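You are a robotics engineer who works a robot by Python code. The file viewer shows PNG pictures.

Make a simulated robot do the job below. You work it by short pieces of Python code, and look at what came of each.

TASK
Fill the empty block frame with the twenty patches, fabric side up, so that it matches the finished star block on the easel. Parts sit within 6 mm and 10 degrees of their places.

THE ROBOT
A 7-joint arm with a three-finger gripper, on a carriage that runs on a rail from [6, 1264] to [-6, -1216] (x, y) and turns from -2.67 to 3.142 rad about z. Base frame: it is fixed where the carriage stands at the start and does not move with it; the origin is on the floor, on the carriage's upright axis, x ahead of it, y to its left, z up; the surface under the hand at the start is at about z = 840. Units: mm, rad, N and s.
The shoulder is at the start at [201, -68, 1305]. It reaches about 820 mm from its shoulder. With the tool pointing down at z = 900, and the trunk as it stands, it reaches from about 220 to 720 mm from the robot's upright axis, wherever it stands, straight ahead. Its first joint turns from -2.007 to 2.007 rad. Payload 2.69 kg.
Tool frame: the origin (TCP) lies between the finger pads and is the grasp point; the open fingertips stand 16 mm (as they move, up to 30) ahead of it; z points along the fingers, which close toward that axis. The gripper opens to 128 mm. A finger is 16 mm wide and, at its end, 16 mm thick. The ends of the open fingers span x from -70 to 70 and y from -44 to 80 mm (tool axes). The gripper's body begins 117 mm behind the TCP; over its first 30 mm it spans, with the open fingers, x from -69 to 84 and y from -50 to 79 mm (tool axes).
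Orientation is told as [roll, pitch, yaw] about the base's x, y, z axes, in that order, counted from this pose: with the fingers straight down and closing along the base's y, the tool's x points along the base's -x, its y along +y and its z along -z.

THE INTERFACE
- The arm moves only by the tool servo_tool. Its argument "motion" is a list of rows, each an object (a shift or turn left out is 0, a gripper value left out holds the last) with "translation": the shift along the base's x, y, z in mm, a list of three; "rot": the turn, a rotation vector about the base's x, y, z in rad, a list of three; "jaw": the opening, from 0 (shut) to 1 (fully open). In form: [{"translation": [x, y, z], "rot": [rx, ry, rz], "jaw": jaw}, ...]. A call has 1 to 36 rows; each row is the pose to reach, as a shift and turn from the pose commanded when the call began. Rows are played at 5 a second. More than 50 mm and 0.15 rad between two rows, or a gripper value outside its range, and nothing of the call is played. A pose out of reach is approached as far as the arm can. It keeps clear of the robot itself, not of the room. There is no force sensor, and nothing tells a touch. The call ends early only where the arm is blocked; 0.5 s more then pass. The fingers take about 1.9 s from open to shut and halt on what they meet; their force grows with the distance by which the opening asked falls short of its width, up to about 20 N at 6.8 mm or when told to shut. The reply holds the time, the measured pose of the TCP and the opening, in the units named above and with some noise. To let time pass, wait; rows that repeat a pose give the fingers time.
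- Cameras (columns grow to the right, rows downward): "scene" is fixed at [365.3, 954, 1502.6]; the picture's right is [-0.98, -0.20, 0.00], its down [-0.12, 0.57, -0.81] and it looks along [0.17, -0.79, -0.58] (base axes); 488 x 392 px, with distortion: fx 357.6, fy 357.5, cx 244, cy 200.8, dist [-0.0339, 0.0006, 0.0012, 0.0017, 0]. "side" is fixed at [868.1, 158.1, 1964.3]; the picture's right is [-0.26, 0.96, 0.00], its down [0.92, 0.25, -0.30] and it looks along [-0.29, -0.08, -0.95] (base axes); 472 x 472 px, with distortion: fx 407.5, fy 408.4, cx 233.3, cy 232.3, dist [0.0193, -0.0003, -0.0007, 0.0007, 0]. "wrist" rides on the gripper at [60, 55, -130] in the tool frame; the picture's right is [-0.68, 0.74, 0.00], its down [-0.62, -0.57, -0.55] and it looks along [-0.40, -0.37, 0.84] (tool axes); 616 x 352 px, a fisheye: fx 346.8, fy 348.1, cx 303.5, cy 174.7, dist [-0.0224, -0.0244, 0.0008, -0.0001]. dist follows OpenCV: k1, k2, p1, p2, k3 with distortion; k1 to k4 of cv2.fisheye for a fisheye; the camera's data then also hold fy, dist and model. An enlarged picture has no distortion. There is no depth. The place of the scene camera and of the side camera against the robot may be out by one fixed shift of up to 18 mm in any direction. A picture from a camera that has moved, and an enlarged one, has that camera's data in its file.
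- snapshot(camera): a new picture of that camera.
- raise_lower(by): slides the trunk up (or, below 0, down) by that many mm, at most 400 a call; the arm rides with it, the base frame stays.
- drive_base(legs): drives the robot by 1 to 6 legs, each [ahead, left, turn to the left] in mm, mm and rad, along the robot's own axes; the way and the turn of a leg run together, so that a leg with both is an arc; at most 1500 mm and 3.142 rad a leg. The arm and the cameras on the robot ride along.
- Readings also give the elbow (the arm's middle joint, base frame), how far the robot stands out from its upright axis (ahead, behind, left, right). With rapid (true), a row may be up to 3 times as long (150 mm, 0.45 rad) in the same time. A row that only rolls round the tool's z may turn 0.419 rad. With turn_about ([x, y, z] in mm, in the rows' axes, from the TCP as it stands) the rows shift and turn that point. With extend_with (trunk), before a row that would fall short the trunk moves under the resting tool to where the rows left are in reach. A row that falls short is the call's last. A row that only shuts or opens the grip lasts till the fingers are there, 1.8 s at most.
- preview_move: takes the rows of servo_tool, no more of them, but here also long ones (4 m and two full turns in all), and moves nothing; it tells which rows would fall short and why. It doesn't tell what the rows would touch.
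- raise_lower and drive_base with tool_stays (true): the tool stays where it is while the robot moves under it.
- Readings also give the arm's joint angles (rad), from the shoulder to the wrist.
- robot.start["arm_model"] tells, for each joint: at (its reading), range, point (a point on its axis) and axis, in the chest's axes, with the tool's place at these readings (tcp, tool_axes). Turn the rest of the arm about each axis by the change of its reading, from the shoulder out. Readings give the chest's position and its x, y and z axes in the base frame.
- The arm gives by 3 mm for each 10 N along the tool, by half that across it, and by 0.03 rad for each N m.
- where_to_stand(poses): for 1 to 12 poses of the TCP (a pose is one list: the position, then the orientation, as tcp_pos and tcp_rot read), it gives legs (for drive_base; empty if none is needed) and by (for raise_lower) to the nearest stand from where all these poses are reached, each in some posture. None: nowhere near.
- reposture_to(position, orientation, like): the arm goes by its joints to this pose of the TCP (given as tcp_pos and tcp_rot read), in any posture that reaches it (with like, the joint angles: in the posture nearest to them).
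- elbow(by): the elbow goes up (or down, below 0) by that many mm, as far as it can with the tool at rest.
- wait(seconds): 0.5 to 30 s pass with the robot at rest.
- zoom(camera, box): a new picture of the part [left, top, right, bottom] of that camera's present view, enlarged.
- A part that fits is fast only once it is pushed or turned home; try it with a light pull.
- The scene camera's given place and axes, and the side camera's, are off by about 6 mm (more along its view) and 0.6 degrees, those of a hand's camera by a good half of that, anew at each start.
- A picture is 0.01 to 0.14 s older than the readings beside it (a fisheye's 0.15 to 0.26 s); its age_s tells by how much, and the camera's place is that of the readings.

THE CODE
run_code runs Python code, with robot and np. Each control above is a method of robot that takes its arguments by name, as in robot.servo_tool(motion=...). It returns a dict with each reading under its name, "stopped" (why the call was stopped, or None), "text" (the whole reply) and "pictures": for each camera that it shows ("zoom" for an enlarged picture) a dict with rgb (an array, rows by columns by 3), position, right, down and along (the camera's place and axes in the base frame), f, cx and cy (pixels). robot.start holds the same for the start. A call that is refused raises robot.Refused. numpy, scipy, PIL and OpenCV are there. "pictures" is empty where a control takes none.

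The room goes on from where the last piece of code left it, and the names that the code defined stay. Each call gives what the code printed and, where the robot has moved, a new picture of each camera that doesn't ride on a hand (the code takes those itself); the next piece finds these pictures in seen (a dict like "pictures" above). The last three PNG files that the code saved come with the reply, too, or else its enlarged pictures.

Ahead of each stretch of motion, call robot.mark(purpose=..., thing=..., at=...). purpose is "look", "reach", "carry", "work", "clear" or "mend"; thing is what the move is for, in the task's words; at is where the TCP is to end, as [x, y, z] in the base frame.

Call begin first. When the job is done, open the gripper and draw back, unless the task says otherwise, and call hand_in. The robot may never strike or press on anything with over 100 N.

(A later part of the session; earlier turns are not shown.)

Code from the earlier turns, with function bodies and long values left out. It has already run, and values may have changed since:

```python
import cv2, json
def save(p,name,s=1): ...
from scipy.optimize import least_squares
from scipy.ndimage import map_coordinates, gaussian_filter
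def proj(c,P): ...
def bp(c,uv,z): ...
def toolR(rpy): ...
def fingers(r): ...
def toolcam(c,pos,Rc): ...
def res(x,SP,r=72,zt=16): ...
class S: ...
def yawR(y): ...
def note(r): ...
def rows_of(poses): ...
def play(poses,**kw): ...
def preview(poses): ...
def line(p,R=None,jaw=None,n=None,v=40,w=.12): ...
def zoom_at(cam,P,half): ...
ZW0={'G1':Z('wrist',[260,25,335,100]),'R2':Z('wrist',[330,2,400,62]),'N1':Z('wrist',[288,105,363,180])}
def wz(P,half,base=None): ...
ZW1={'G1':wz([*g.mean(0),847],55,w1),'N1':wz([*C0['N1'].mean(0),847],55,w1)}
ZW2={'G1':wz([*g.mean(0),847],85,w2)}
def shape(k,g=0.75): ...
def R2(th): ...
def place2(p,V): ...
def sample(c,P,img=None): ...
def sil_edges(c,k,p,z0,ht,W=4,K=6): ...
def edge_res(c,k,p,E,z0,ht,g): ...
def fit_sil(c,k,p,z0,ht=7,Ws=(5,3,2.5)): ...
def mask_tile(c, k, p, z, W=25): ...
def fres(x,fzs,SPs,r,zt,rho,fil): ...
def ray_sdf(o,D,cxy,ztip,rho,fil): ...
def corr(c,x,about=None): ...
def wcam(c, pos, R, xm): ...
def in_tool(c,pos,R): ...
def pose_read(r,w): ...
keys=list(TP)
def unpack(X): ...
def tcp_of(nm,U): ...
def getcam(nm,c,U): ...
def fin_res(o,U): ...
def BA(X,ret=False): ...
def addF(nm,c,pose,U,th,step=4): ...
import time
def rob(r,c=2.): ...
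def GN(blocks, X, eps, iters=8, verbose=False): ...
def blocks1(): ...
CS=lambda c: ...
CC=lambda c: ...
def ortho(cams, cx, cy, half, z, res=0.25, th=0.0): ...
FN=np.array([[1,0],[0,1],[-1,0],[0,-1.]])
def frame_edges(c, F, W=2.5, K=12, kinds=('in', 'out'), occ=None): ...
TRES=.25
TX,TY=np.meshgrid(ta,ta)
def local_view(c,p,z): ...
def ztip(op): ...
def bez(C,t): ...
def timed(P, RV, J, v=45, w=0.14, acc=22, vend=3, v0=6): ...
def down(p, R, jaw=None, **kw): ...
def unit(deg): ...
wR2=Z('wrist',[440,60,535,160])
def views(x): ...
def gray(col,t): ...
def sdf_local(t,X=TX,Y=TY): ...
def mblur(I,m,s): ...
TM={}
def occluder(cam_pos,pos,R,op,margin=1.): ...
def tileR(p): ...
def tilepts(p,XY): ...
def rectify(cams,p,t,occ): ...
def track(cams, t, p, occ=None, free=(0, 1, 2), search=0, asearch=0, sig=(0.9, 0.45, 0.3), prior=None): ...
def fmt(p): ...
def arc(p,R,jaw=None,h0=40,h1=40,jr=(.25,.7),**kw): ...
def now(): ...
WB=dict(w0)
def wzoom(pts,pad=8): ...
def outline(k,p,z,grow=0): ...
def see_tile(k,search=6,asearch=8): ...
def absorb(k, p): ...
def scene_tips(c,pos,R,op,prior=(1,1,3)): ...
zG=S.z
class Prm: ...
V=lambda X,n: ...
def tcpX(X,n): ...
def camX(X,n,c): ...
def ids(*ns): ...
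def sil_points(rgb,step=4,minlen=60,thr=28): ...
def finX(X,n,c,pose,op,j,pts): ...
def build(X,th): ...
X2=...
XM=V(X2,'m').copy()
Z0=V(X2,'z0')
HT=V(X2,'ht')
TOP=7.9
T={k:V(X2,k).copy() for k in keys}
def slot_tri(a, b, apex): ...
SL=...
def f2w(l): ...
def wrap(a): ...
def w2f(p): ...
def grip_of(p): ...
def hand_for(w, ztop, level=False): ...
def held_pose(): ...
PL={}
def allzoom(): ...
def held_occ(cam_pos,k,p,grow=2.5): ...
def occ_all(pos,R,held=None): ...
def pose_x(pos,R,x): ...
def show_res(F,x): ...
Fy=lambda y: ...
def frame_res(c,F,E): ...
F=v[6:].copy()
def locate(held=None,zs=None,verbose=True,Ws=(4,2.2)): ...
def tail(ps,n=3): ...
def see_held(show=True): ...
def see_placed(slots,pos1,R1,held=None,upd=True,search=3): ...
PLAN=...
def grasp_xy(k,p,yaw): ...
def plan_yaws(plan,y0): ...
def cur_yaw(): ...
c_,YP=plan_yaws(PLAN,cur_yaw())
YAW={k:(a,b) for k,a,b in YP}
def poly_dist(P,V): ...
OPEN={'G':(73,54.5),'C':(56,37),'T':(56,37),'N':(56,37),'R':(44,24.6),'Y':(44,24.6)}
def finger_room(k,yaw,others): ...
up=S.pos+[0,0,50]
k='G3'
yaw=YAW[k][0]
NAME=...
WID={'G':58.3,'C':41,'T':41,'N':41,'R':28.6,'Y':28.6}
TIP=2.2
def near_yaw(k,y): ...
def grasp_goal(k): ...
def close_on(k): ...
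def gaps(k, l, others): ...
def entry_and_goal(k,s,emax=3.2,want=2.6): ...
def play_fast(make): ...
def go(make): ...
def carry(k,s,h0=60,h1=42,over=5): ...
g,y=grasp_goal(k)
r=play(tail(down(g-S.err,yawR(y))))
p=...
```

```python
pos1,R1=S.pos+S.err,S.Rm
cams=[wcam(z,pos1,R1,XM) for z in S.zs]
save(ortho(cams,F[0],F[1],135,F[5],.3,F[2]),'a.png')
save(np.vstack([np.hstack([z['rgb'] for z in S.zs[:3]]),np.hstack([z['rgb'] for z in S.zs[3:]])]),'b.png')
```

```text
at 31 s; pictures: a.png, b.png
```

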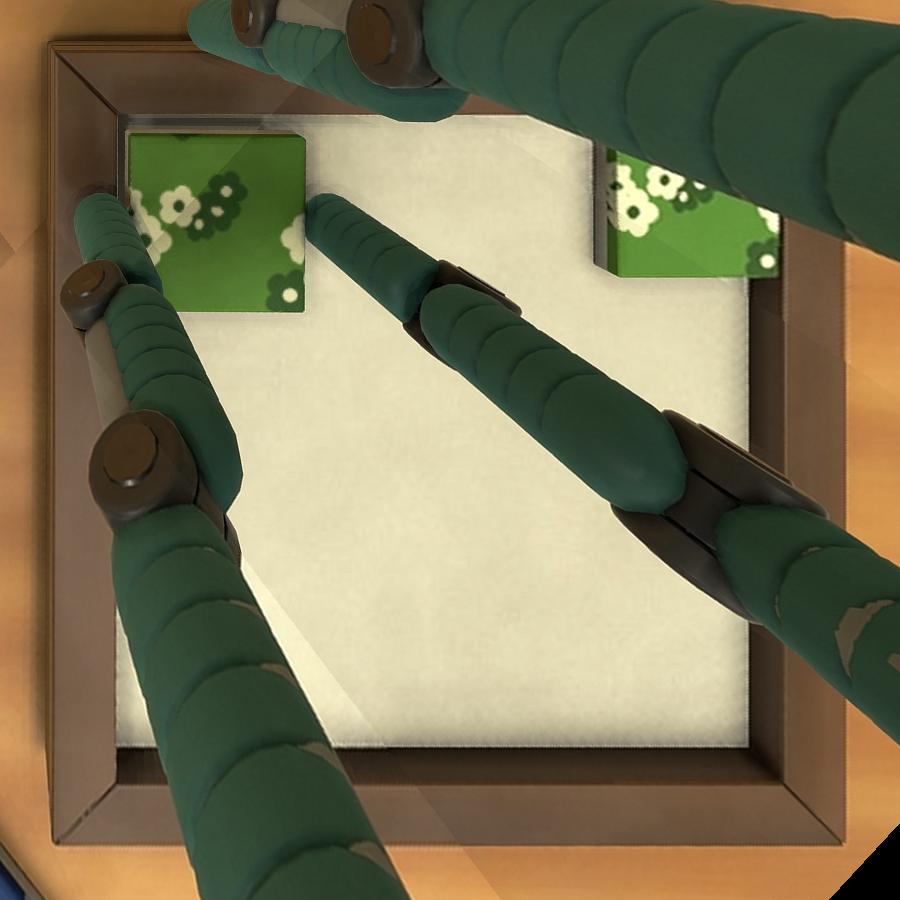

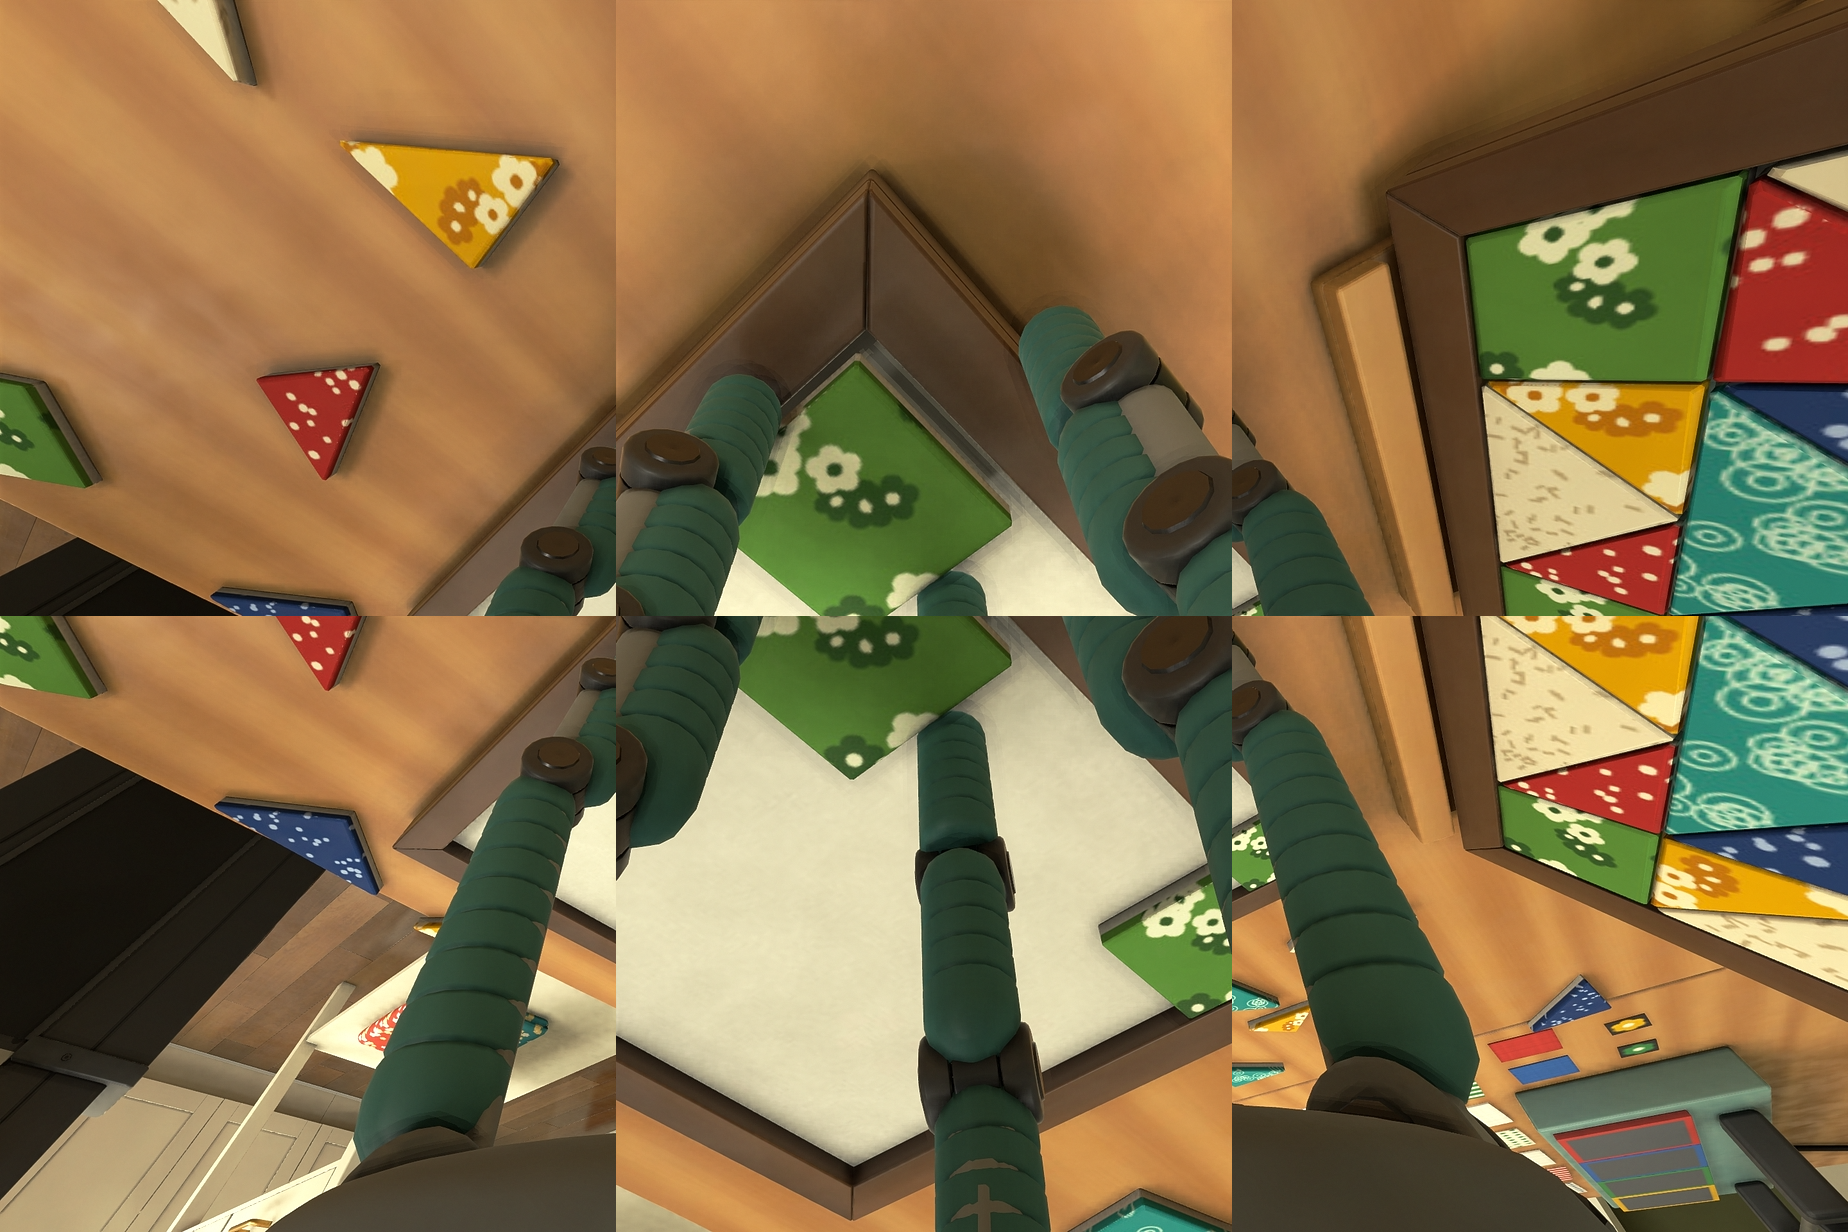

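```python
LOOSE=[k for k in keys if k not in('G1','G3')]
DIAG=np.array([[1,1],[-1,1],[-1,-1],[1,-1.]])/2**.5
def mitre_edges(c,occ,W=2.):
    out=[]; ss=np.linspace(-W,W,81)
    for i,dg in enumerate(DIAG@R2(F[2]).T):
        n=np.array([-dg[1],dg[0]])
        for j in range(3):
            ts=2**.5*(103.5+4.4*(j+np.linspace(0,1,9))); Pxy=F[:2]+ts[:,None,None]*dg+ss[None,:,None]*n
            P=np.concatenate([Pxy,np.full(Pxy.shape[:2]+(1,),F[5]-.5)],2); col,ok,uv=sample(c,P)
            if not ok.all() or occ(P[::4,::40].reshape(-1,3)).any(): continue
            D=P[4,40]-c['position']
            if abs(D@np.r_[n,0])>.5*abs(D[2]): continue
            L=np.median(col,0).sum(1); m=L[10:-10].argmin()+10; base=min(L[:8].mean(),L[-8:].mean())
            if L[m]>.75*base: continue
            w=np.maximum((base+L[m])/2-L,0); s=(np.arange(81)*w).sum()/w.sum()
            out.append((i,*[np.interp(s,np.arange(81),uv[4,:,a]) for a in range(2)]))
    return np.array(out).reshape(-1,3)
def mitre_res(c,E):
    dg=(DIAG@R2(F[2]).T)[E[:,0].astype(int)]; P=bp(c,E[:,1:],F[5]-.5)[:,:2]-F[:2]; return -dg[:,1]*P[:,0]+dg[:,0]*P[:,1]
def beside_patch(side,P):
    # is this bit of the inner edge next to a placed patch?
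    return any(poly_dist(P[:2],place2(PL[s],shape(s)[2]))<9 for s in PL)
def marks(zs,pos,R,held,items,search):
    oc=occ_all(pos,R,held); cams=[wcam(z,pos,R,XM) for z in zs]; out=[]; cp=cams[0]['position']
    for name,w,zt in items:
        O=outline(name,w,zt); ctr=O.mean(0); dist=np.linalg.norm(ctr-cp)
        if dist>340: continue
        N,d,_=shape(name); XY=np.c_[TX[::12,::12].ravel(),TY[::12,::12].ravel()]; XY=XY[(XY@N.T-d).max(1)<-2]; P=tilepts(np.r_[w,zt,0,0],XY); vis=~oc(P); sc=[]
        for c in cams:
            u=proj(c,P); sc.append((vis&(u.min(1)>2)&(u.max(1)<613)&((P-cp)@c['along']>10)).sum()*9)
        j=int(np.argmax(sc))
        if sc[j]<280: continue
        p,i=track([cams[j]],name[0],[*w,zt],oc,search=search,asearch=2,sig=(.8,.4))
        if i['ncc']<.9: continue
        m=i['XY'].mean(0); ev=np.linalg.eigh(np.cov(i['XY'].T)); a=ev[1][:,1]*np.sqrt(ev[0][1]); pts=np.array([m+a,m-a])
        out.append(dict(name=name,z=zs[j],uv=proj(cams[j],tilepts(p,pts)),loc=pts,zt=zt,w=w,dist=dist,area=i['area'],ncc=i['ncc']))
    return out
def mark_res(m,pos,R): return (bp(wcam(m['z'],pos,R,XM),m['uv'],m['zt'])[:,:2]-place2(m['w'],m['loc'])).ravel()
def locate(held=None,zs=None,verbose=True,skip=()):
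    zs=zs or allzoom(); pos,R=now(); x=np.zeros(6)
    items=[(k,T[k],Z0+TOP) for k in LOOSE]+[(s,PL[s],F[6]+TOP) for s in PL if s not in skip]
    M=marks(zs,pos,R,held,items,5)
    for W in (3.5,2.):
        cp,cR=pose_x(pos,R,x); fo=occluder(wcam(WB,cp,cR,XM)['position'],cp,cR,S.last['opening'],0); ho=(lambda P:False) if held is None else held_occ(wcam(WB,cp,cR,XM)['position'],S.k,held,.5)
        oc=lambda P:fo(P)|ho(P); cams=[wcam(z,cp,cR,XM) for z in zs]
        EE=[frame_edges(c,F,W,K=24,occ=oc) for c in cams]
        for a,(c,E) in enumerate(zip(cams,EE)):
            if len(E) and PL: EE[a]=E[[e[1]==2 or not beside_patch(e[0],bp(c,e[2:],F[6] if e[1]==1 else F[5])[0]) for e in E]]
        EM=[mitre_edges(c,oc,W) for c in cams]
        def f(x):
            cp,cR=pose_x(pos,R,x); o=[np.zeros(0)]
            for z,E,Em in zip(zs,EE,EM):
                c=wcam(z,cp,cR,XM)
                if len(E): o.append(frame_res(c,F,E)/.2)
                if len(Em): o.append(mitre_res(c,Em)/.2)
            o+=[mark_res(m,cp,cR)/((.2 if '_' in m['name'] else .4)*max(1,m['dist']/200)) for m in M]
            return np.r_[rob(np.concatenate(o)),x/[2,2,2,.004,.004,.01]]
        sol=least_squares(f,x,x_scale=[1,1,1,.005,.005,.005]); x=sol.x
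    cp,cR=pose_x(pos,R,x); S.zs=zs; S.M=M; S.sd=np.sqrt(np.diag(np.linalg.inv(sol.jac.T@sol.jac)))
    if verbose:
        E=np.vstack(EE); rr=np.concatenate([np.zeros(0)]+[frame_res(wcam(z,cp,cR,XM),F,E_) for z,E_ in zip(zs,EE) if len(E_)])
        rm=np.concatenate([np.zeros(0)]+[mitre_res(wcam(z,cp,cR,XM),E_) for z,E_ in zip(zs,EM) if len(E_)])
        print('locate',x.round(3),'sd',S.sd[:3].round(2),' '.join('%d%d:%.2f(%d)'%(a,b,np.median(rr[m]),m.sum()) for a,b in sorted(set(map(tuple,E[:,:2]))) for m in [(E[:,0]==a)&(E[:,1]==b)]),'mitre',rm.round(1))
        print('   marks',' '.join('%s%s'%(m['name'],mark_res(m,cp,cR).reshape(2,2).mean(0).round(2)) for m in M))
    return cp,cR
t0=time.time(); p=see_held(); print(time.time()-t0)
```

```text
locate [-0.348  0.582  0.2   -0.001 -0.001 -0.002] sd [0.09 0.16 0.16] 00:0.04(5) 21:0.01(13) 22:-0.03(14) 31:-0.02(6) 32:0.07(4) mitre [ 0.1 -0.   0.  -0.1 -0.1 -0.2]
   marks R3[ 0.02 -0.19] Y4[-0.1  -0.25]
held G3 off slot -1.90 -0.23 -0.34° top over wall 13.49 tilt [-0.3 -0.6] ncc 0.984 1840 tips over wall [7.77 7.58 7.62] err [-0.23 -3.36  2.29]
11.302759885787964
at 31 s; pictures: 234_zoom.png, 235_zoom.png, 236_zoom.png
```

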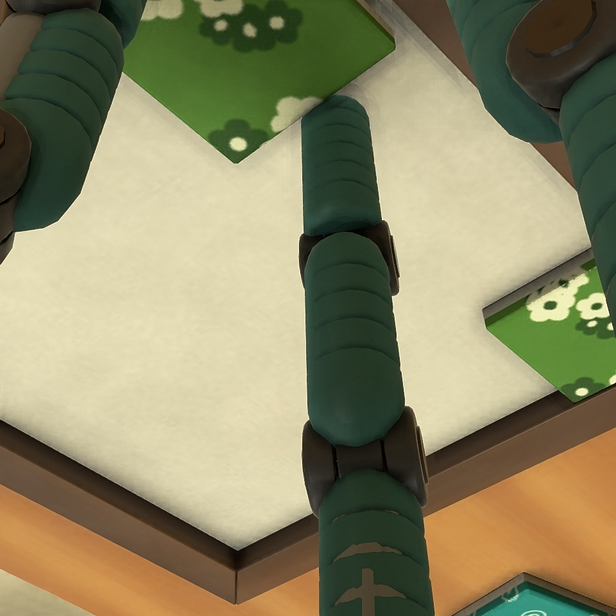

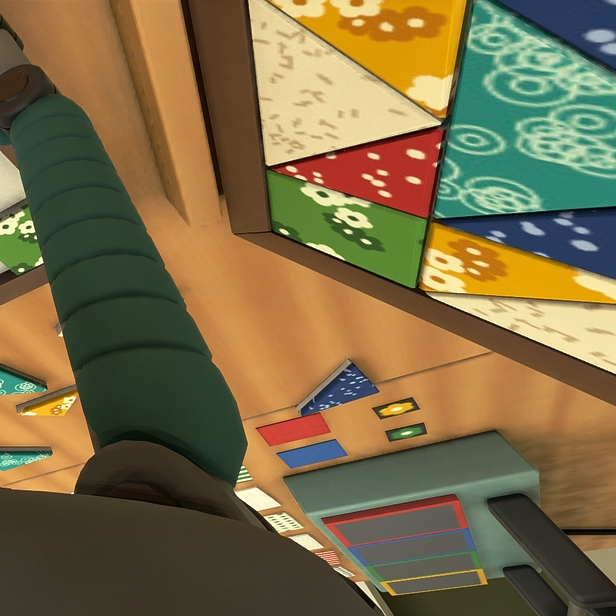

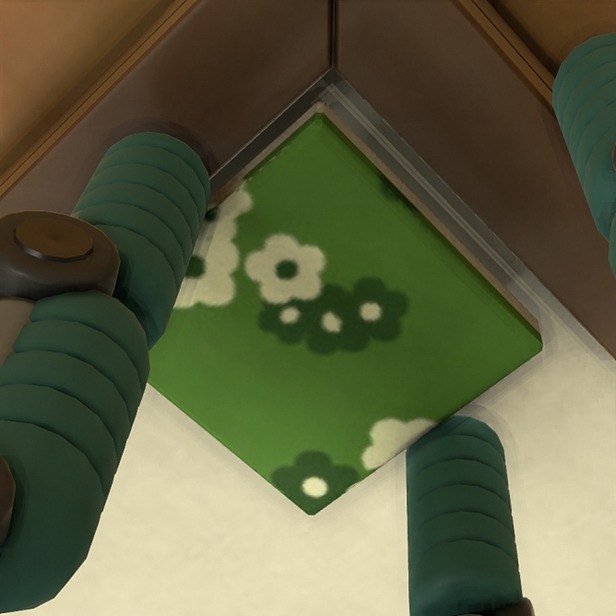

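```python
def put(p,clear=.7):
    k,s=S.k,S.slot; ent,goal=entry_and_goal(k,s); S.goal=goal; zt=p[3]-(S.tips.min()-max(F[5],F[6]+TOP)-clear)
    he,hR=hand_for(f2w(ent),zt); hg,_=hand_for(f2w(goal),zt); dz=S.pos[2]-he[2]; z=np.array([0,0,1.])
    ps=[(he+z*dz*.62,hR,S.jaw),(he+z*dz*.22,hR,S.jaw),(he,hR,S.jaw)]
    if np.linalg.norm(hg-he)>.3: ps+=[(he+(hg-he)*f,hR,S.jaw) for f in (.35,.8,1)]
    play(tail(ps)); return see_held()
def fits(p,tol=1.0):
    l=w2f(p); g=gaps(S.k,l,[o for o in PL if o!=S.slot]); d=np.linalg.norm((l-S.goal)[:2])
    ok=p[3]-F[5]<7.55 and d<tol and abs(np.degrees(wrap(l[2]-S.goal[2])))<1 and abs(np.degrees(p[4:])).max()<2.5
    print('from goal %.2f'%d,{o:round(float(v),1) for o,v in g.items() if v<4},'fits' if ok else 'DOES NOT FIT'); return ok
def let_go(p,by=8):
    robot.mark(purpose='clear',thing=NAME[S.k[0]],at=[float(v) for v in S.pos+S.err+[0,0,40]])
    play([(S.pos,S.R,(S.last['opening']+by)/128)]); PL[S.slot]=p[:3].copy()
    if S.k in LOOSE: LOOSE.remove(S.k)
    pos1,R1=locate(np.r_[p[:3],F[6]+TOP,0,0],skip=[S.slot],verbose=False); S.err=pos1-S.pos
    nb=[o for o,v in gaps(S.k,w2f(p),[o for o in PL if o!=S.slot]).items() if v<5 and o in PL]
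    o=see_placed(nb+[S.slot],pos1,R1)
    if S.slot not in o: return False
    p6=o[S.slot][2]; return abs(p6[3]-F[6]-TOP)<1 and abs(np.degrees(p6[4:])).max()<2.5
p=put(p)
if fits(p): print(let_go(p))
save(S.z,'a.png',1.2)
```

```text
goal [0.3 0.3] {'wall0': 0.6, 'wall1': 0.6} entry [-1.7 -1.7] {'wall0': 2.6, 'wall1': 2.6}
t 32.8 cmd [618.8 248.7 891.7] read-cmd [ 1.7 -2.7  1.7] [-0.001 -0.004  0.004] open 57.9 q [ 0.18  0.16  0.9   1.53 -0.21  0.82  0.98] stopped None
locate [ 0.119 -0.434 -0.174  0.001  0.002  0.001] sd [0.1  0.14 0.15] 00:0.04(4) 10:0.07(1) 21:-0.00(12) 22:-0.01(13) 31:-0.01(6) 32:0.07(3) mitre [ 0.   0.   0.1 -0.1 -0.2]
   marks R3[ 0.1  -0.16] Y4[-0.03 -0.24]
held G3 off slot 0.35 -0.22 0.22° top over wall 6.48 tilt [-0.3 -0.5] ncc 0.983 1840 tips over wall [0.75 0.63 0.66] err [-0.11 -3.8   2.12]
from goal 0.53 {'wall0': 0.4, 'wall1': 1.0} fits
t 33.4 cmd [618.8 248.7 891.7] read-cmd [ 1.6 -2.7  1.7] [-0.001 -0.004  0.004] open 65.9 q [ 0.18  0.16  0.9   1.53 -0.21  0.82  0.98] stopped None
   G_TL off slot -0.32 -0.40 0.25° ncc 0.983 1960 | free: dz 0.28 tilt [-0.  -0.1] 0.983
True
at 33 s; pictures: scene, side, a.png
```

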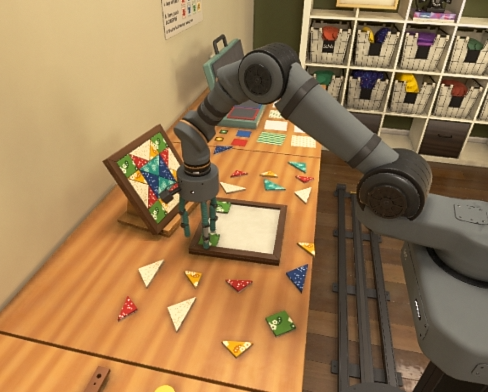

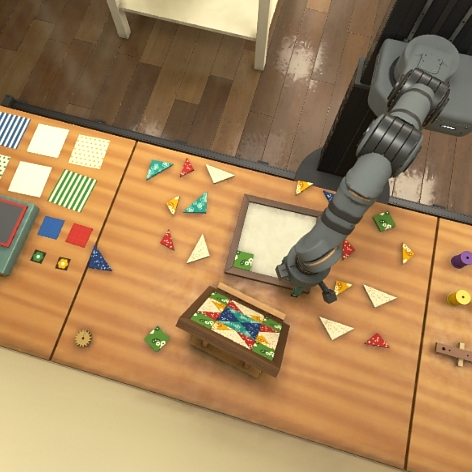

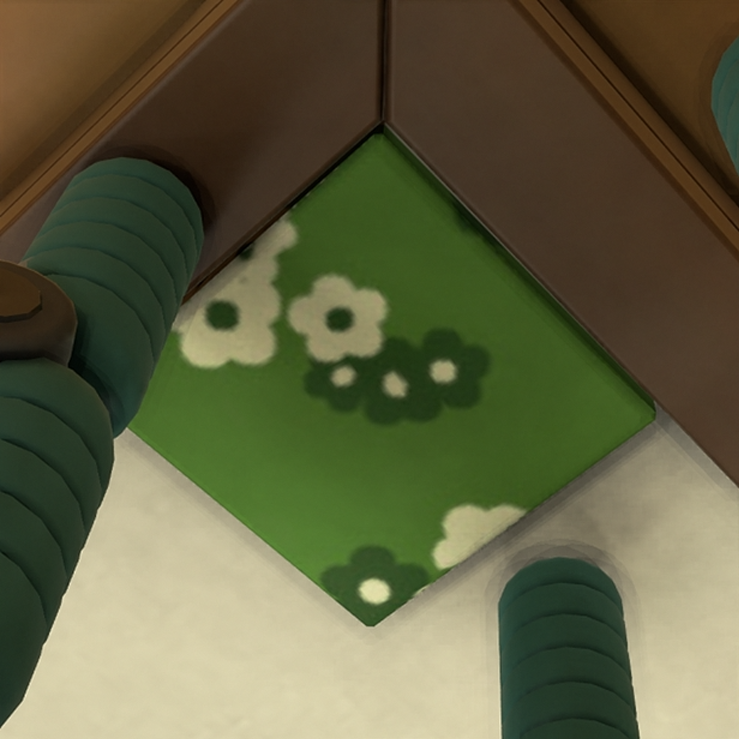

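```python
def check_side(k):
    c=CS(zoom_at('side',[T[k][0]-2,T[k][1]+19,Z0+TOP],36)); p,i=track([c],k[0],[*T[k],Z0+TOP],search=4,asearch=4,sig=(.8,.4))
    if i['ncc']>.9 and np.linalg.norm(p[:2]-T[k][:2])>1: print(k,'has moved',fmt(p)); T[k]=p[:3].copy()
    elif i['ncc']<=.9:
        c=CC(zoom_at('scene',[T[k][0]-2,T[k][1]+19,Z0+TOP],33)); p,i=track([c],k[0],[*T[k],Z0+TOP],search=4,asearch=4,sig=(.8,.5))
        if i['ncc']<=.85: print(k,'hidden from the fixed cameras',i['ncc'])
def reach(k,h0=50,h1=75):
    check_side(k); g,y=grasp_goal(k); turn=y-S.yaw
    robot.mark(purpose='reach',thing=NAME[k[0]],at=[float(v) for v in g])
    ps=tail(arc(g-S.err,yawR(y),OPEN[k[0]][0]/128,h0=h0,h1=h1,turn=turn,acc=17,vend=2))
    pv=preview(ps[:36])
    if 'every row is in reach' not in pv: print(pv); return False
    play(ps); p,i=see_tile(k); S.p=p
    if not(i['ncc']>.9 and np.linalg.norm(p[:2]-T[k][:2])<3.2 and abs(p[3]-Z0-TOP)<2): print('NOT AS EXPECTED'); return False
    d=np.r_[p[:2]-T[k][:2],p[3]-Z0-TOP]
    if abs(d[2])>.7 or np.linalg.norm(d[:2])>2:
        absorb(k,p); g,y=grasp_goal(k); S.fix=(g-S.err,yawR(y))
    else: S.fix=None
    return True
def close_on(k):
    S.k=k; j=OPEN[k[0]][1]/128
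    r=play([(S.pos,S.R,j)] if S.fix is None else [(*S.fix,S.jaw),(*S.fix,j)])
    p,i=see_tile(k,5,8); grip_of(p)
    ok=abs(r['opening']-WID[k[0]])<2.5 and i['ncc']>.9
    if ok and k in LOOSE: LOOSE.remove(k)
    print('grip',S.grip[0].round(2),'tips under top %.2f'%(ztip(r['opening'])+S.grip[0][2]),'OK' if ok else 'NOT OK'); return ok
def cycle(k,s):
    print('=====',k,s)
    if not reach(k) or not close_on(k): return False
    p=carry(k,s); S.yaw=YAW[k][1]
    if p is None: return False
    S.p=p; d=w2f(p)-SL[s]
    if np.linalg.norm(d[:2])>7 or abs(np.degrees(p[4:])).max()>2.5: print('HELD BADLY'); return False
    p=put(p); S.p=p
    return fits(p) and let_go(p)
S.yaw=cur_yaw()
print(cycle('G2','G_BL')); save(S.z,'a.png',1.2)
```

```text
===== G2 G_BL
t 36.9 cmd [394.7 469.6 871.7] read-cmd [-0.3 -3.2  1.3] [-0.     0.002  0.   ] open 72.8 q [-0.74  0.98  0.58  2.55  0.06  0.01  0.63] stopped None
G2 seen (378.66 456.83 -54.22° z849.19 tilt 0.0 0.0) ncc 0.993 area 2011 d [-1.3  1.6] -0.1 dz -0.85
t 38.1 cmd [393.4 471.2 870.9] read-cmd [-0.8 -3.3  1.7] [0.001 0.003 0.001] open 58.4 q [-0.76  1.    0.59  2.55  0.07  0.01  0.62] stopped None
G2 seen (380.41 455.87 -53.95° z850.13 tilt 0.0 0.0) ncc 0.991 area 1870 d [0.4 0.7] 0.3 dz 0.1
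grip [ -0.28 -17.26 -23.78] tips under top 5.79 OK
goal [-0.3  0.3] {'wall1': 0.6, 'wall2': 0.6} entry [ 1.7 -1.7] {'wall1': 2.6, 'wall2': 2.6}
t 41.0 cmd [450.6 261.7 897.2] read-cmd [-1.2 -4.3  0.2] [-0.     0.008  0.006] open 58.4 q [-0.34  1.05  0.63  2.12 -0.13  0.46 -0.85] stopped None
locate [-1.583 -0.055 -1.637  0.001 -0.002  0.   ] sd [0.11 0.1  0.12] 01:0.06(4) 02:0.05(4) 10:0.08(2) 20:0.01(1) 31:-0.01(6) 32:-0.02(14) mitre [ 0.  -0.1 -0.  -0.1 -0.2 -0.2]
   marks Y2[ 0.04 -0.02] N2[ 0.01 -0.09] R3[-0.19 -0.07] Y4[-0.3  -0.17] C3[-0.19 -0.15]
held G2 off slot 0.02 -1.54 0.28° top over wall 11.48 tilt [0.2 0.4] ncc 0.969 1852 tips over wall [5.52 5.62 5.27] err [-0.39 -5.53  1.4 ]
goal [-0.3  0.3] {'wall1': 0.6, 'wall2': 0.6} entry [ 1.7 -1.7] {'wall1': 2.6, 'wall2': 2.6}
t 42.8 cmd [450.3 263.5 892.7] read-cmd [-0.3 -3.3  0.9] [-0.001  0.005  0.002] open 58.4 q [-0.35  1.06  0.64  2.12 -0.13  0.44 -0.83] stopped None
locate [ 0.398  0.353  0.532  0.    -0.     0.001] sd [0.12 0.08 0.13] 01:0.06(3) 02:0.12(2) 10:0.06(7) 31:-0.00(7) 32:-0.03(13) mitre [ 0.  -0.1 -0.  -0.3 -0.3]
   marks Y2[-0.   -0.02] N2[-0.07 -0.17] R3[-0.17 -0.16] Y4[-0.27 -0.21] C3[-0.09 -0.18]
held G2 off slot 0.11 0.55 -0.21° top over wall 7.45 tilt [-0.1  0.4] ncc 0.971 1852 tips over wall [1.49 1.68 1.36] err [ 0.   -5.18  1.93]
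from goal 0.48 {'wall1': 0.2, 'wall2': 0.9} fits
t 43.5 cmd [450.3 263.5 892.7] read-cmd [ 1.  -2.3 -0.4] [-0.002  0.006  0.002] open 66.1 q [-0.35  1.06  0.64  2.12 -0.13  0.44 -0.83] stopped None
   G_BL off slot -0.02 -0.13 -0.57° ncc 0.969 1946 | free: dz 0.47 tilt [-0.1  0.3] 0.969
True
at 44 s; pictures: scene, side, a.png
```

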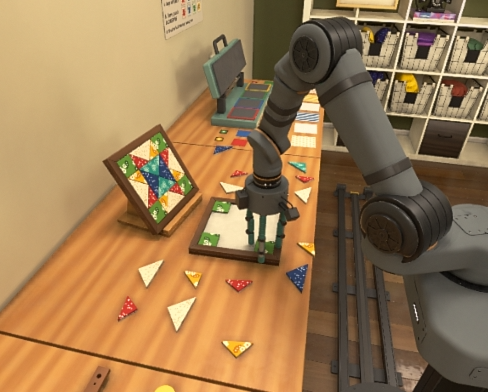

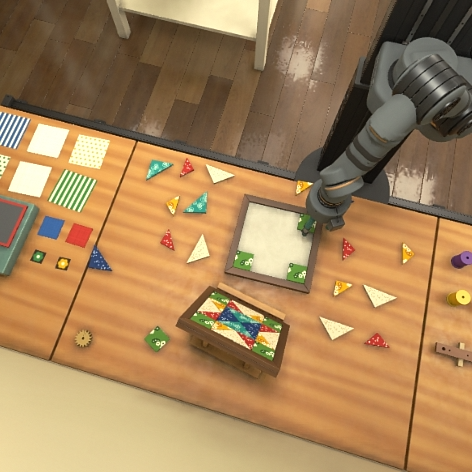

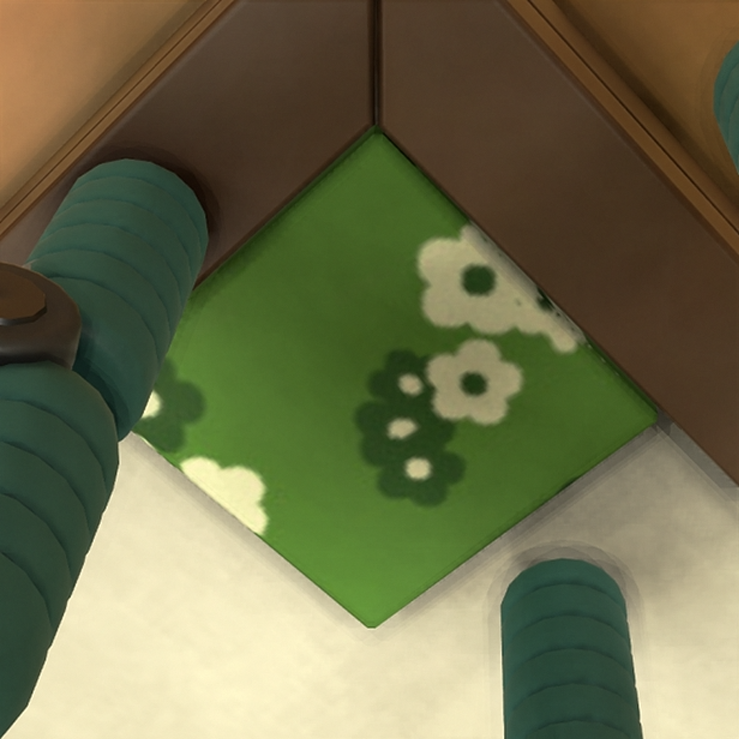

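```python
k='C4'
ok=reach(k); save(S.z,'a.png',1.2)
if ok:
    ok=close_on(k); save(S.z,'b.png',1.2)
if ok:
    p=carry(k,'C_top'); S.yaw=YAW[k][1]; save(S.z,'c.png',1.2)
```

```text
t 47.0 cmd [719.3 380.1 872.3] read-cmd [ 0.3 -4.2  1.6] [-0.005 -0.002  0.002] open 56.3 q [-0.04  0.13  1.2   0.88 -0.35  1.24 -1.94] stopped None
C4 seen (698.68 379.81 -3.20° z848.44 tilt 0.0 0.0) ncc 0.894 area 1800 d [0.9 1.7] -0.0 dz -1.6
NOT AS EXPECTED
at 47 s; pictures: scene, side, a.png
```

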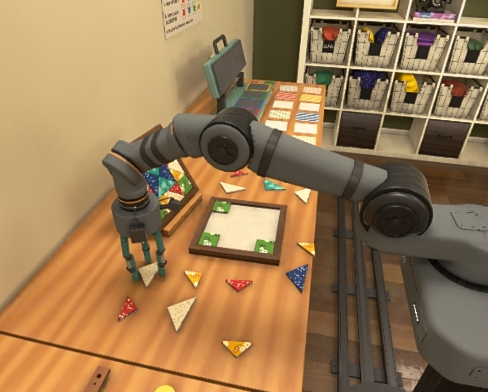

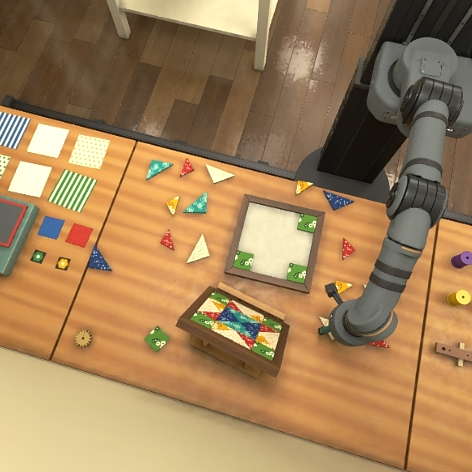

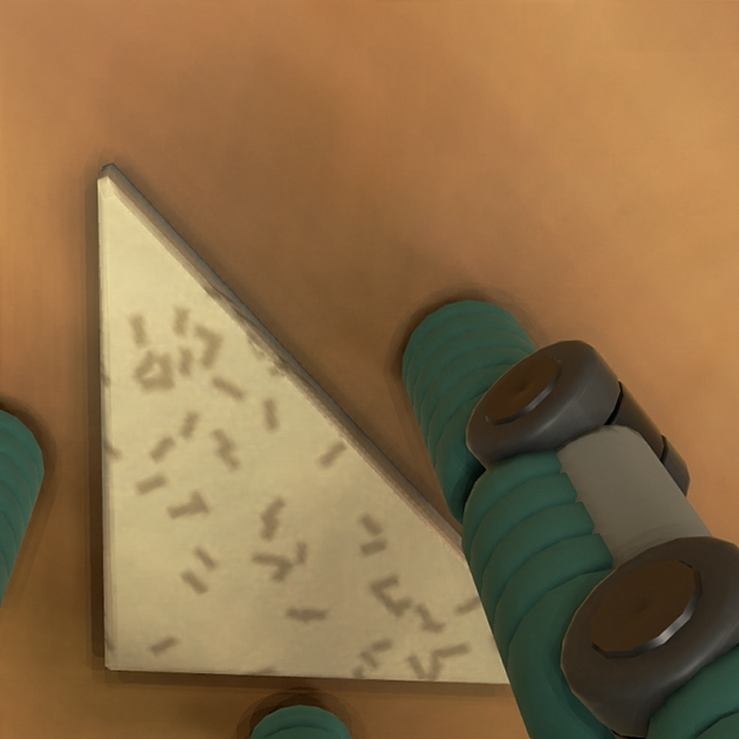

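```python
def track(cams,t,p,occ=None,free=(0,1,2),search=0,asearch=0,sig=(.9,.45,.3),prior=None):
    p=np.array(list(p)+[0,0][:6-len(p)],float); sd=sdf_local(t); o=cams[0]['position']
    if search:
        I,M=rectify(cams,p,t,occ); hp=lambda I,M:(mblur(I,M,.7)-mblur(I,M,2.5))*M
        A=np.tanh(hp(np.log(I+10),M)/.08).astype(np.float32); B=np.tanh(hp(np.log(TM[t]+10),sd<-1.5)/.08).astype(np.float32); best=(-1e9,)
        A=cv2.resize(A[:-1,:-1],None,fx=.5,fy=.5,interpolation=cv2.INTER_AREA); B=cv2.resize(B[:-1,:-1],None,fx=.5,fy=.5,interpolation=cv2.INTER_AREA); n=int(search/.5); cc=(208-.5)/2
        Ap=cv2.copyMakeBorder(A,n,n,n,n,cv2.BORDER_CONSTANT,value=0)
        for a in np.arange(-asearch,asearch+.1,2.):
            Br=cv2.warpAffine(B,cv2.getRotationMatrix2D((cc,cc),-a,1),B.shape[::-1]); sc=cv2.matchTemplate(Ap,Br,cv2.TM_CCORR)
            if sc.max()>best[0]: i=np.unravel_index(sc.argmax(),sc.shape); best=(sc.max(),a,(i[1]-n)*.5,(i[0]-n)*.5)
        p[:2]+=R2(p[2])@best[2:]; p[2]+=np.radians(best[1])
    free=list(free); pr=p.copy(); info={}
    for s in sig:
        I,M=rectify(cams,p,t,occ); m=M&(sd<-2.2)
        if m.sum()<1500: return p,dict(ncc=0,area=0,sd=np.full(6,9.))
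        hpf=lambda J,s:100*mblur(J,m,s)/(mblur(J,m,max(2.,3*s))+10)
        Ib=hpf(I,s); Tb=hpf(TM[t],s*.7 if s<.4 else s); mm=cv2.erode(m.astype(np.uint8),np.ones((5,5),np.uint8))>0
        mm[1::2]=False; mm[:,1::2]=False; XY=np.c_[TX[mm],TY[mm]]; tv=Tb[mm]; Rp=tileR(p); c0=np.array([p[0],p[1],p[3]])
        if len(tv)<200: return p,dict(ncc=0,area=0,sd=np.full(6,9.))
        x_,y_=(XY/30).T; low=np.c_[np.ones(len(XY)),x_,y_,x_*x_,y_*y_,x_*y_]; Bs=np.c_[low,tv[:,None]*low[:,:3]/100]
        def look(q):
            D=tilepts(q,XY)-o; k=((c0-o)@Rp[:,2])/(D@Rp[:,2]); L=(o+D*k[:,None]-c0)@Rp
            return map_coordinates(Ib,[(L[:,1]+52)/TRES,(L[:,0]+52)/TRES],order=1)
        q=p.copy(); eps=np.array([.1,.1,.004,.3,.01,.01]); w=np.ones(len(tv))
        for it in range(5):
            v=look(q); J=[]
            for i in free:
                d=np.zeros(6); d[i]=eps[i]; J.append((look(q+d)-look(q-d))/(2*eps[i]))
            A=np.c_[np.array(J).T,-Bs]; co=np.linalg.lstsq(Bs*w[:,None],v*w,rcond=None)[0]; rr=v-Bs@co
            sc=max(.35*v.std(),3*np.median(abs(rr))*1.48); w=1/np.sqrt(1+(rr/sc)**2)
            Aw=A*w[:,None]/(sc*2); Hh=Aw.T@Aw; g=Aw.T@(rr*w/(sc*2))
            if prior is not None:
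                pw=1/np.array(prior)[free]**2; Hh[range(len(free)),range(len(free))]+=pw; g[:len(free)]+=pw*(q-pr)[free]
            dx=-np.linalg.solve(Hh+1e-9*np.eye(len(Hh)),g); q[free]+=dx[:len(free)]
        v=look(q); a=v-low@np.linalg.lstsq(low,v,rcond=None)[0]; b=tv-low@np.linalg.lstsq(low,tv,rcond=None)[0]
        sdv=np.zeros(6); Cv=np.linalg.inv(Hh+1e-9*np.eye(len(Hh)))[:len(free),:len(free)]; sdv[free]=np.sqrt(np.diag(Cv))
        info=dict(ncc=round(float(a@b/np.sqrt((a@a)*(b@b))),3),area=int(m.sum()*TRES**2),sd=sdv,XY=XY); p=q
    return p,info
p,i=see_tile(k)
c=wcam(S.z,*now(),XM); pe,E,m=fit_sil(c,k,p[:3],p[3]-TOP,HT,(2.5,2.5)); print('edges vs print',(pe-p[:3]).round(3),len(E),m)
if i['ncc']>.93:
    absorb(k,p); g,y=grasp_goal(k); S.fix=(g-S.err,yawR(y))
    ok=close_on(k); save(S.z,'b.png',1.2)
    if ok:
        p=carry(k,'C_top'); S.yaw=YAW[k][1]; save(S.z,'c.png',1.2)
```

```text
C4 seen (698.61 379.76 -3.21° z848.62 tilt 0.0 0.0) ncc 0.984 area 1712 d [0.8 1.7] -0.0 dz -1.42
edges vs print [ 0.356 -0.565 -0.003] 16 0.03550651399761762
t 48.2 cmd [720.1 381.8 870.8] read-cmd [-0.8 -2.5  2.2] [-0.005 -0.004  0.003] open 41.6 q [-0.04  0.13  1.21  0.88 -0.35  1.24 -1.94] stopped None
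C4 seen (697.47 378.21 -3.39° z851.09 tilt 0.0 0.0) ncc 0.971 area 1463 d [-0.3  0.1] -0.2 dz 1.06
grip [  0.11  21.58 -23.23] tips under top 6.76 OK
goal [0.3 0. ] {'wall0': 0.6, 'G_TR': 3.2, 'G_TL': 2.3} entry [-1.7 -0.4] {'wall0': 2.6, 'G_TR': 2.8, 'G_TL': 2.7}
t 54.1 cmd [604.8 174.  896.2] read-cmd [-1.2 -1.8  1.5] [0.004 0.001 0.002] open 41.6 q [-0.27  0.9   1.08  1.05 -0.33  1.2   0.58] stopped None
locate [ 1.124  1.6   -0.641 -0.    -0.     0.002] sd [0.09 0.09 0.16] 11:0.04(14) 12:-0.04(27) 21:-0.03(6) 22:-0.01(18) 31:0.01(9) 32:0.02(8) mitre [ 0.1  0.   0.  -0.1 -0.2 -0.2]
   marks R3[-0.05 -0.16] G_TL[0.15 0.19] G_BL[-0.26  0.16]
held C4 off slot -0.47 1.14 0.04° top over wall 12.20 tilt [ 0.  -0.1] ncc 0.964 1444 tips over wall [5.47 5.6  5.42] err [-0.01 -3.33  2.86]
at 54 s; pictures: scene, side, b.png, c.png
```

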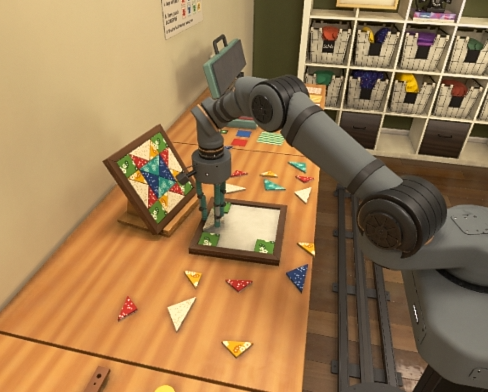

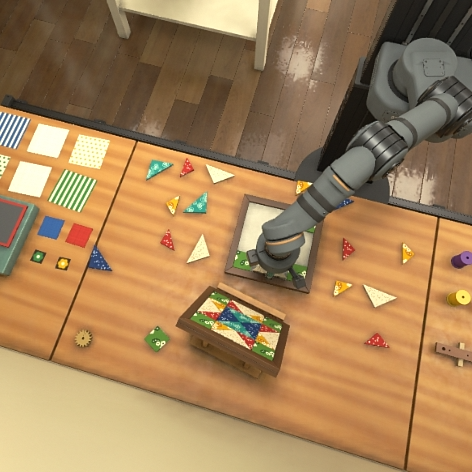

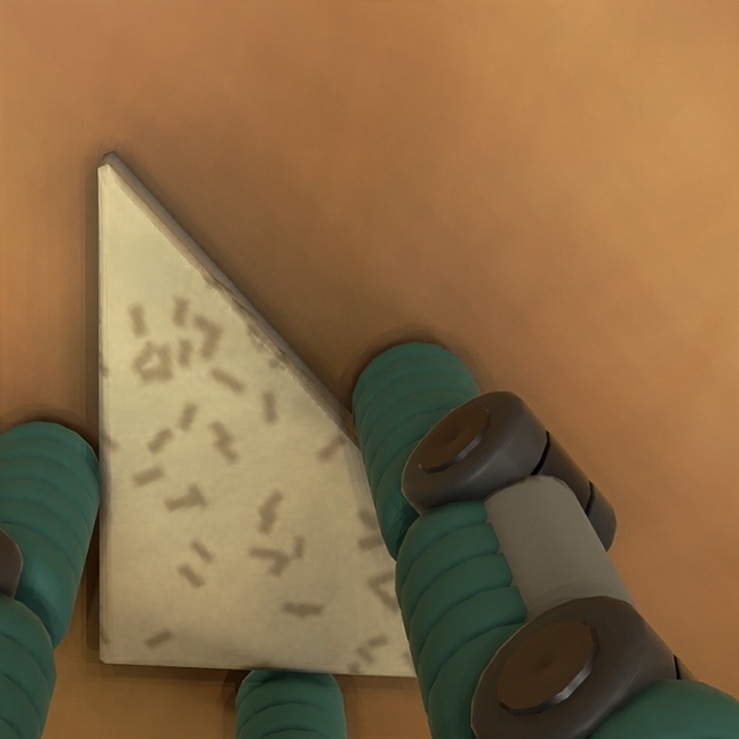

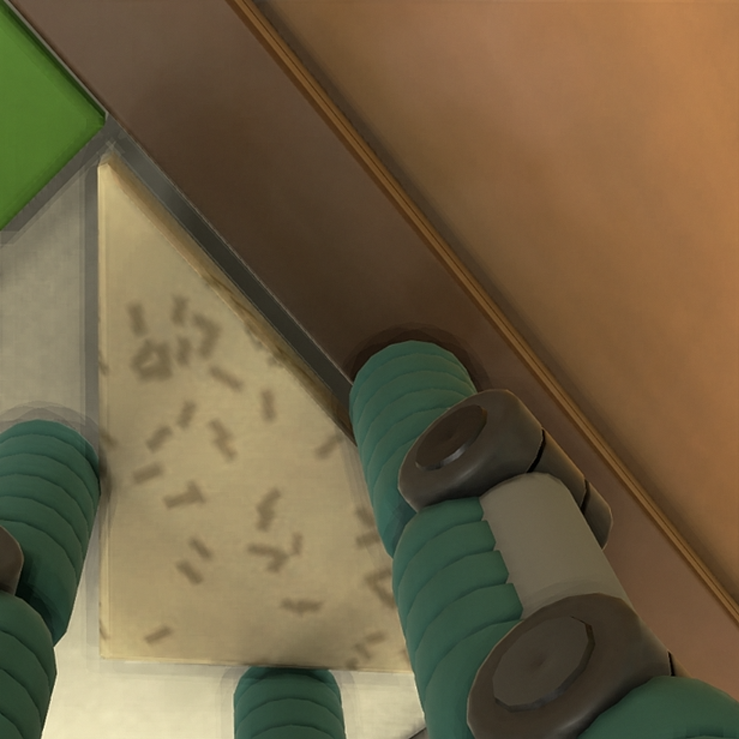

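```python
def evp(c,k,w,occ,z=None):
    p,i=track([c],k[0],[*w,Z0+TOP if z is None else z],occ,search=4,asearch=4); p,i=track([c],k[0],p,occ,free=range(4),sig=(.4,.3))
    pe,E,m=fit_sil(c,k,p[:3],p[3]-TOP,HT,(2.5,2.5)); r=edge_res(c,k,p[:3],E,p[3]-TOP,HT,.75)
    print(k,'ncc',i['ncc'],'dz %.2f'%(p[3]-Z0-TOP),'local',(R2(-p[2])@(pe-p[:3])[:2]).round(2),'%.2f°'%np.degrees(pe[2]-p[2]),{int(e):(round(float(np.median(r[E[:,0]==e])),2),int(E[E[:,0]==e][0,1]),int((E[:,0]==e).sum())) for e in set(E[:,0])})
for n,c,kk,op in (('w2s',ZW2['C2'],'C2',73),('w2s',ZW2['G1'],'G1',73),('w4',zG,'G1b',73),('w1s',ZW1['N1'],'N1',128),('w3',wR2,'R2',54),('w0',ZW0['R2'],'R2',128)):
    cam=camX(X2,n,c); evp(cam,kk,V(X2,kk),occluder(cam['position'],*tcpX(X2,n),op))
pos1,R1=S.pos+S.err,S.Rm; c=wcam(S.z,pos1,R1,XM)
im=cv2.resize(S.z['rgb'],None,fx=2.5,fy=2.5,interpolation=cv2.INTER_CUBIC)
for dz,col in ((-.75,(255,0,0)),(-7.9,(0,0,255))):
    u=(proj(c,outline('C',p[:3],p[3]+dz))+.5)*2.5-.5; cv2.polylines(im,[np.round(u*16).astype(np.int32)],True,col,1,cv2.LINE_AA,4)
save(im[250:,:1200],'a.png')
```

```text
C2 ncc 0.997 dz -0.05 local [ 0.37 -0.29] -0.14° {0: (0.47, 0, 6), 1: (0.05, 0, 6)}
G1 ncc 0.996 dz -0.13 local [-0.05  0.27] 0.09° {0: (-0.03, 0, 4), 1: (0.33, 0, 6), 2: (0.07, 1, 6), 3: (-0.16, 1, 3)}
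G1b ncc 0.994 dz -0.40 local [-0.06  0.26] 0.07° {0: (-0.06, 0, 6), 1: (0.3, 0, 6), 2: (0.06, 1, 6), 3: (-0.2, 1, 5)}
N1 ncc 0.997 dz -1.08 local [0.51 0.39] 0.09° {0: (0.26, 0, 6), 1: (0.77, 0, 6), 2: (-0.21, 1, 6)}
R2 ncc 0.999 dz 0.07 local [-0.1  -0.02] -0.07° {0: (-0.01, 1, 6), 1: (-0.04, 0, 6), 2: (0.18, 1, 6)}
R2 ncc 0.999 dz -0.60 local [-0.13  0.06] -0.18° {0: (0.0, 1, 6), 1: (0.07, 0, 6), 2: (0.51, 1, 6)}
at 54 s; pictures: a.png
```

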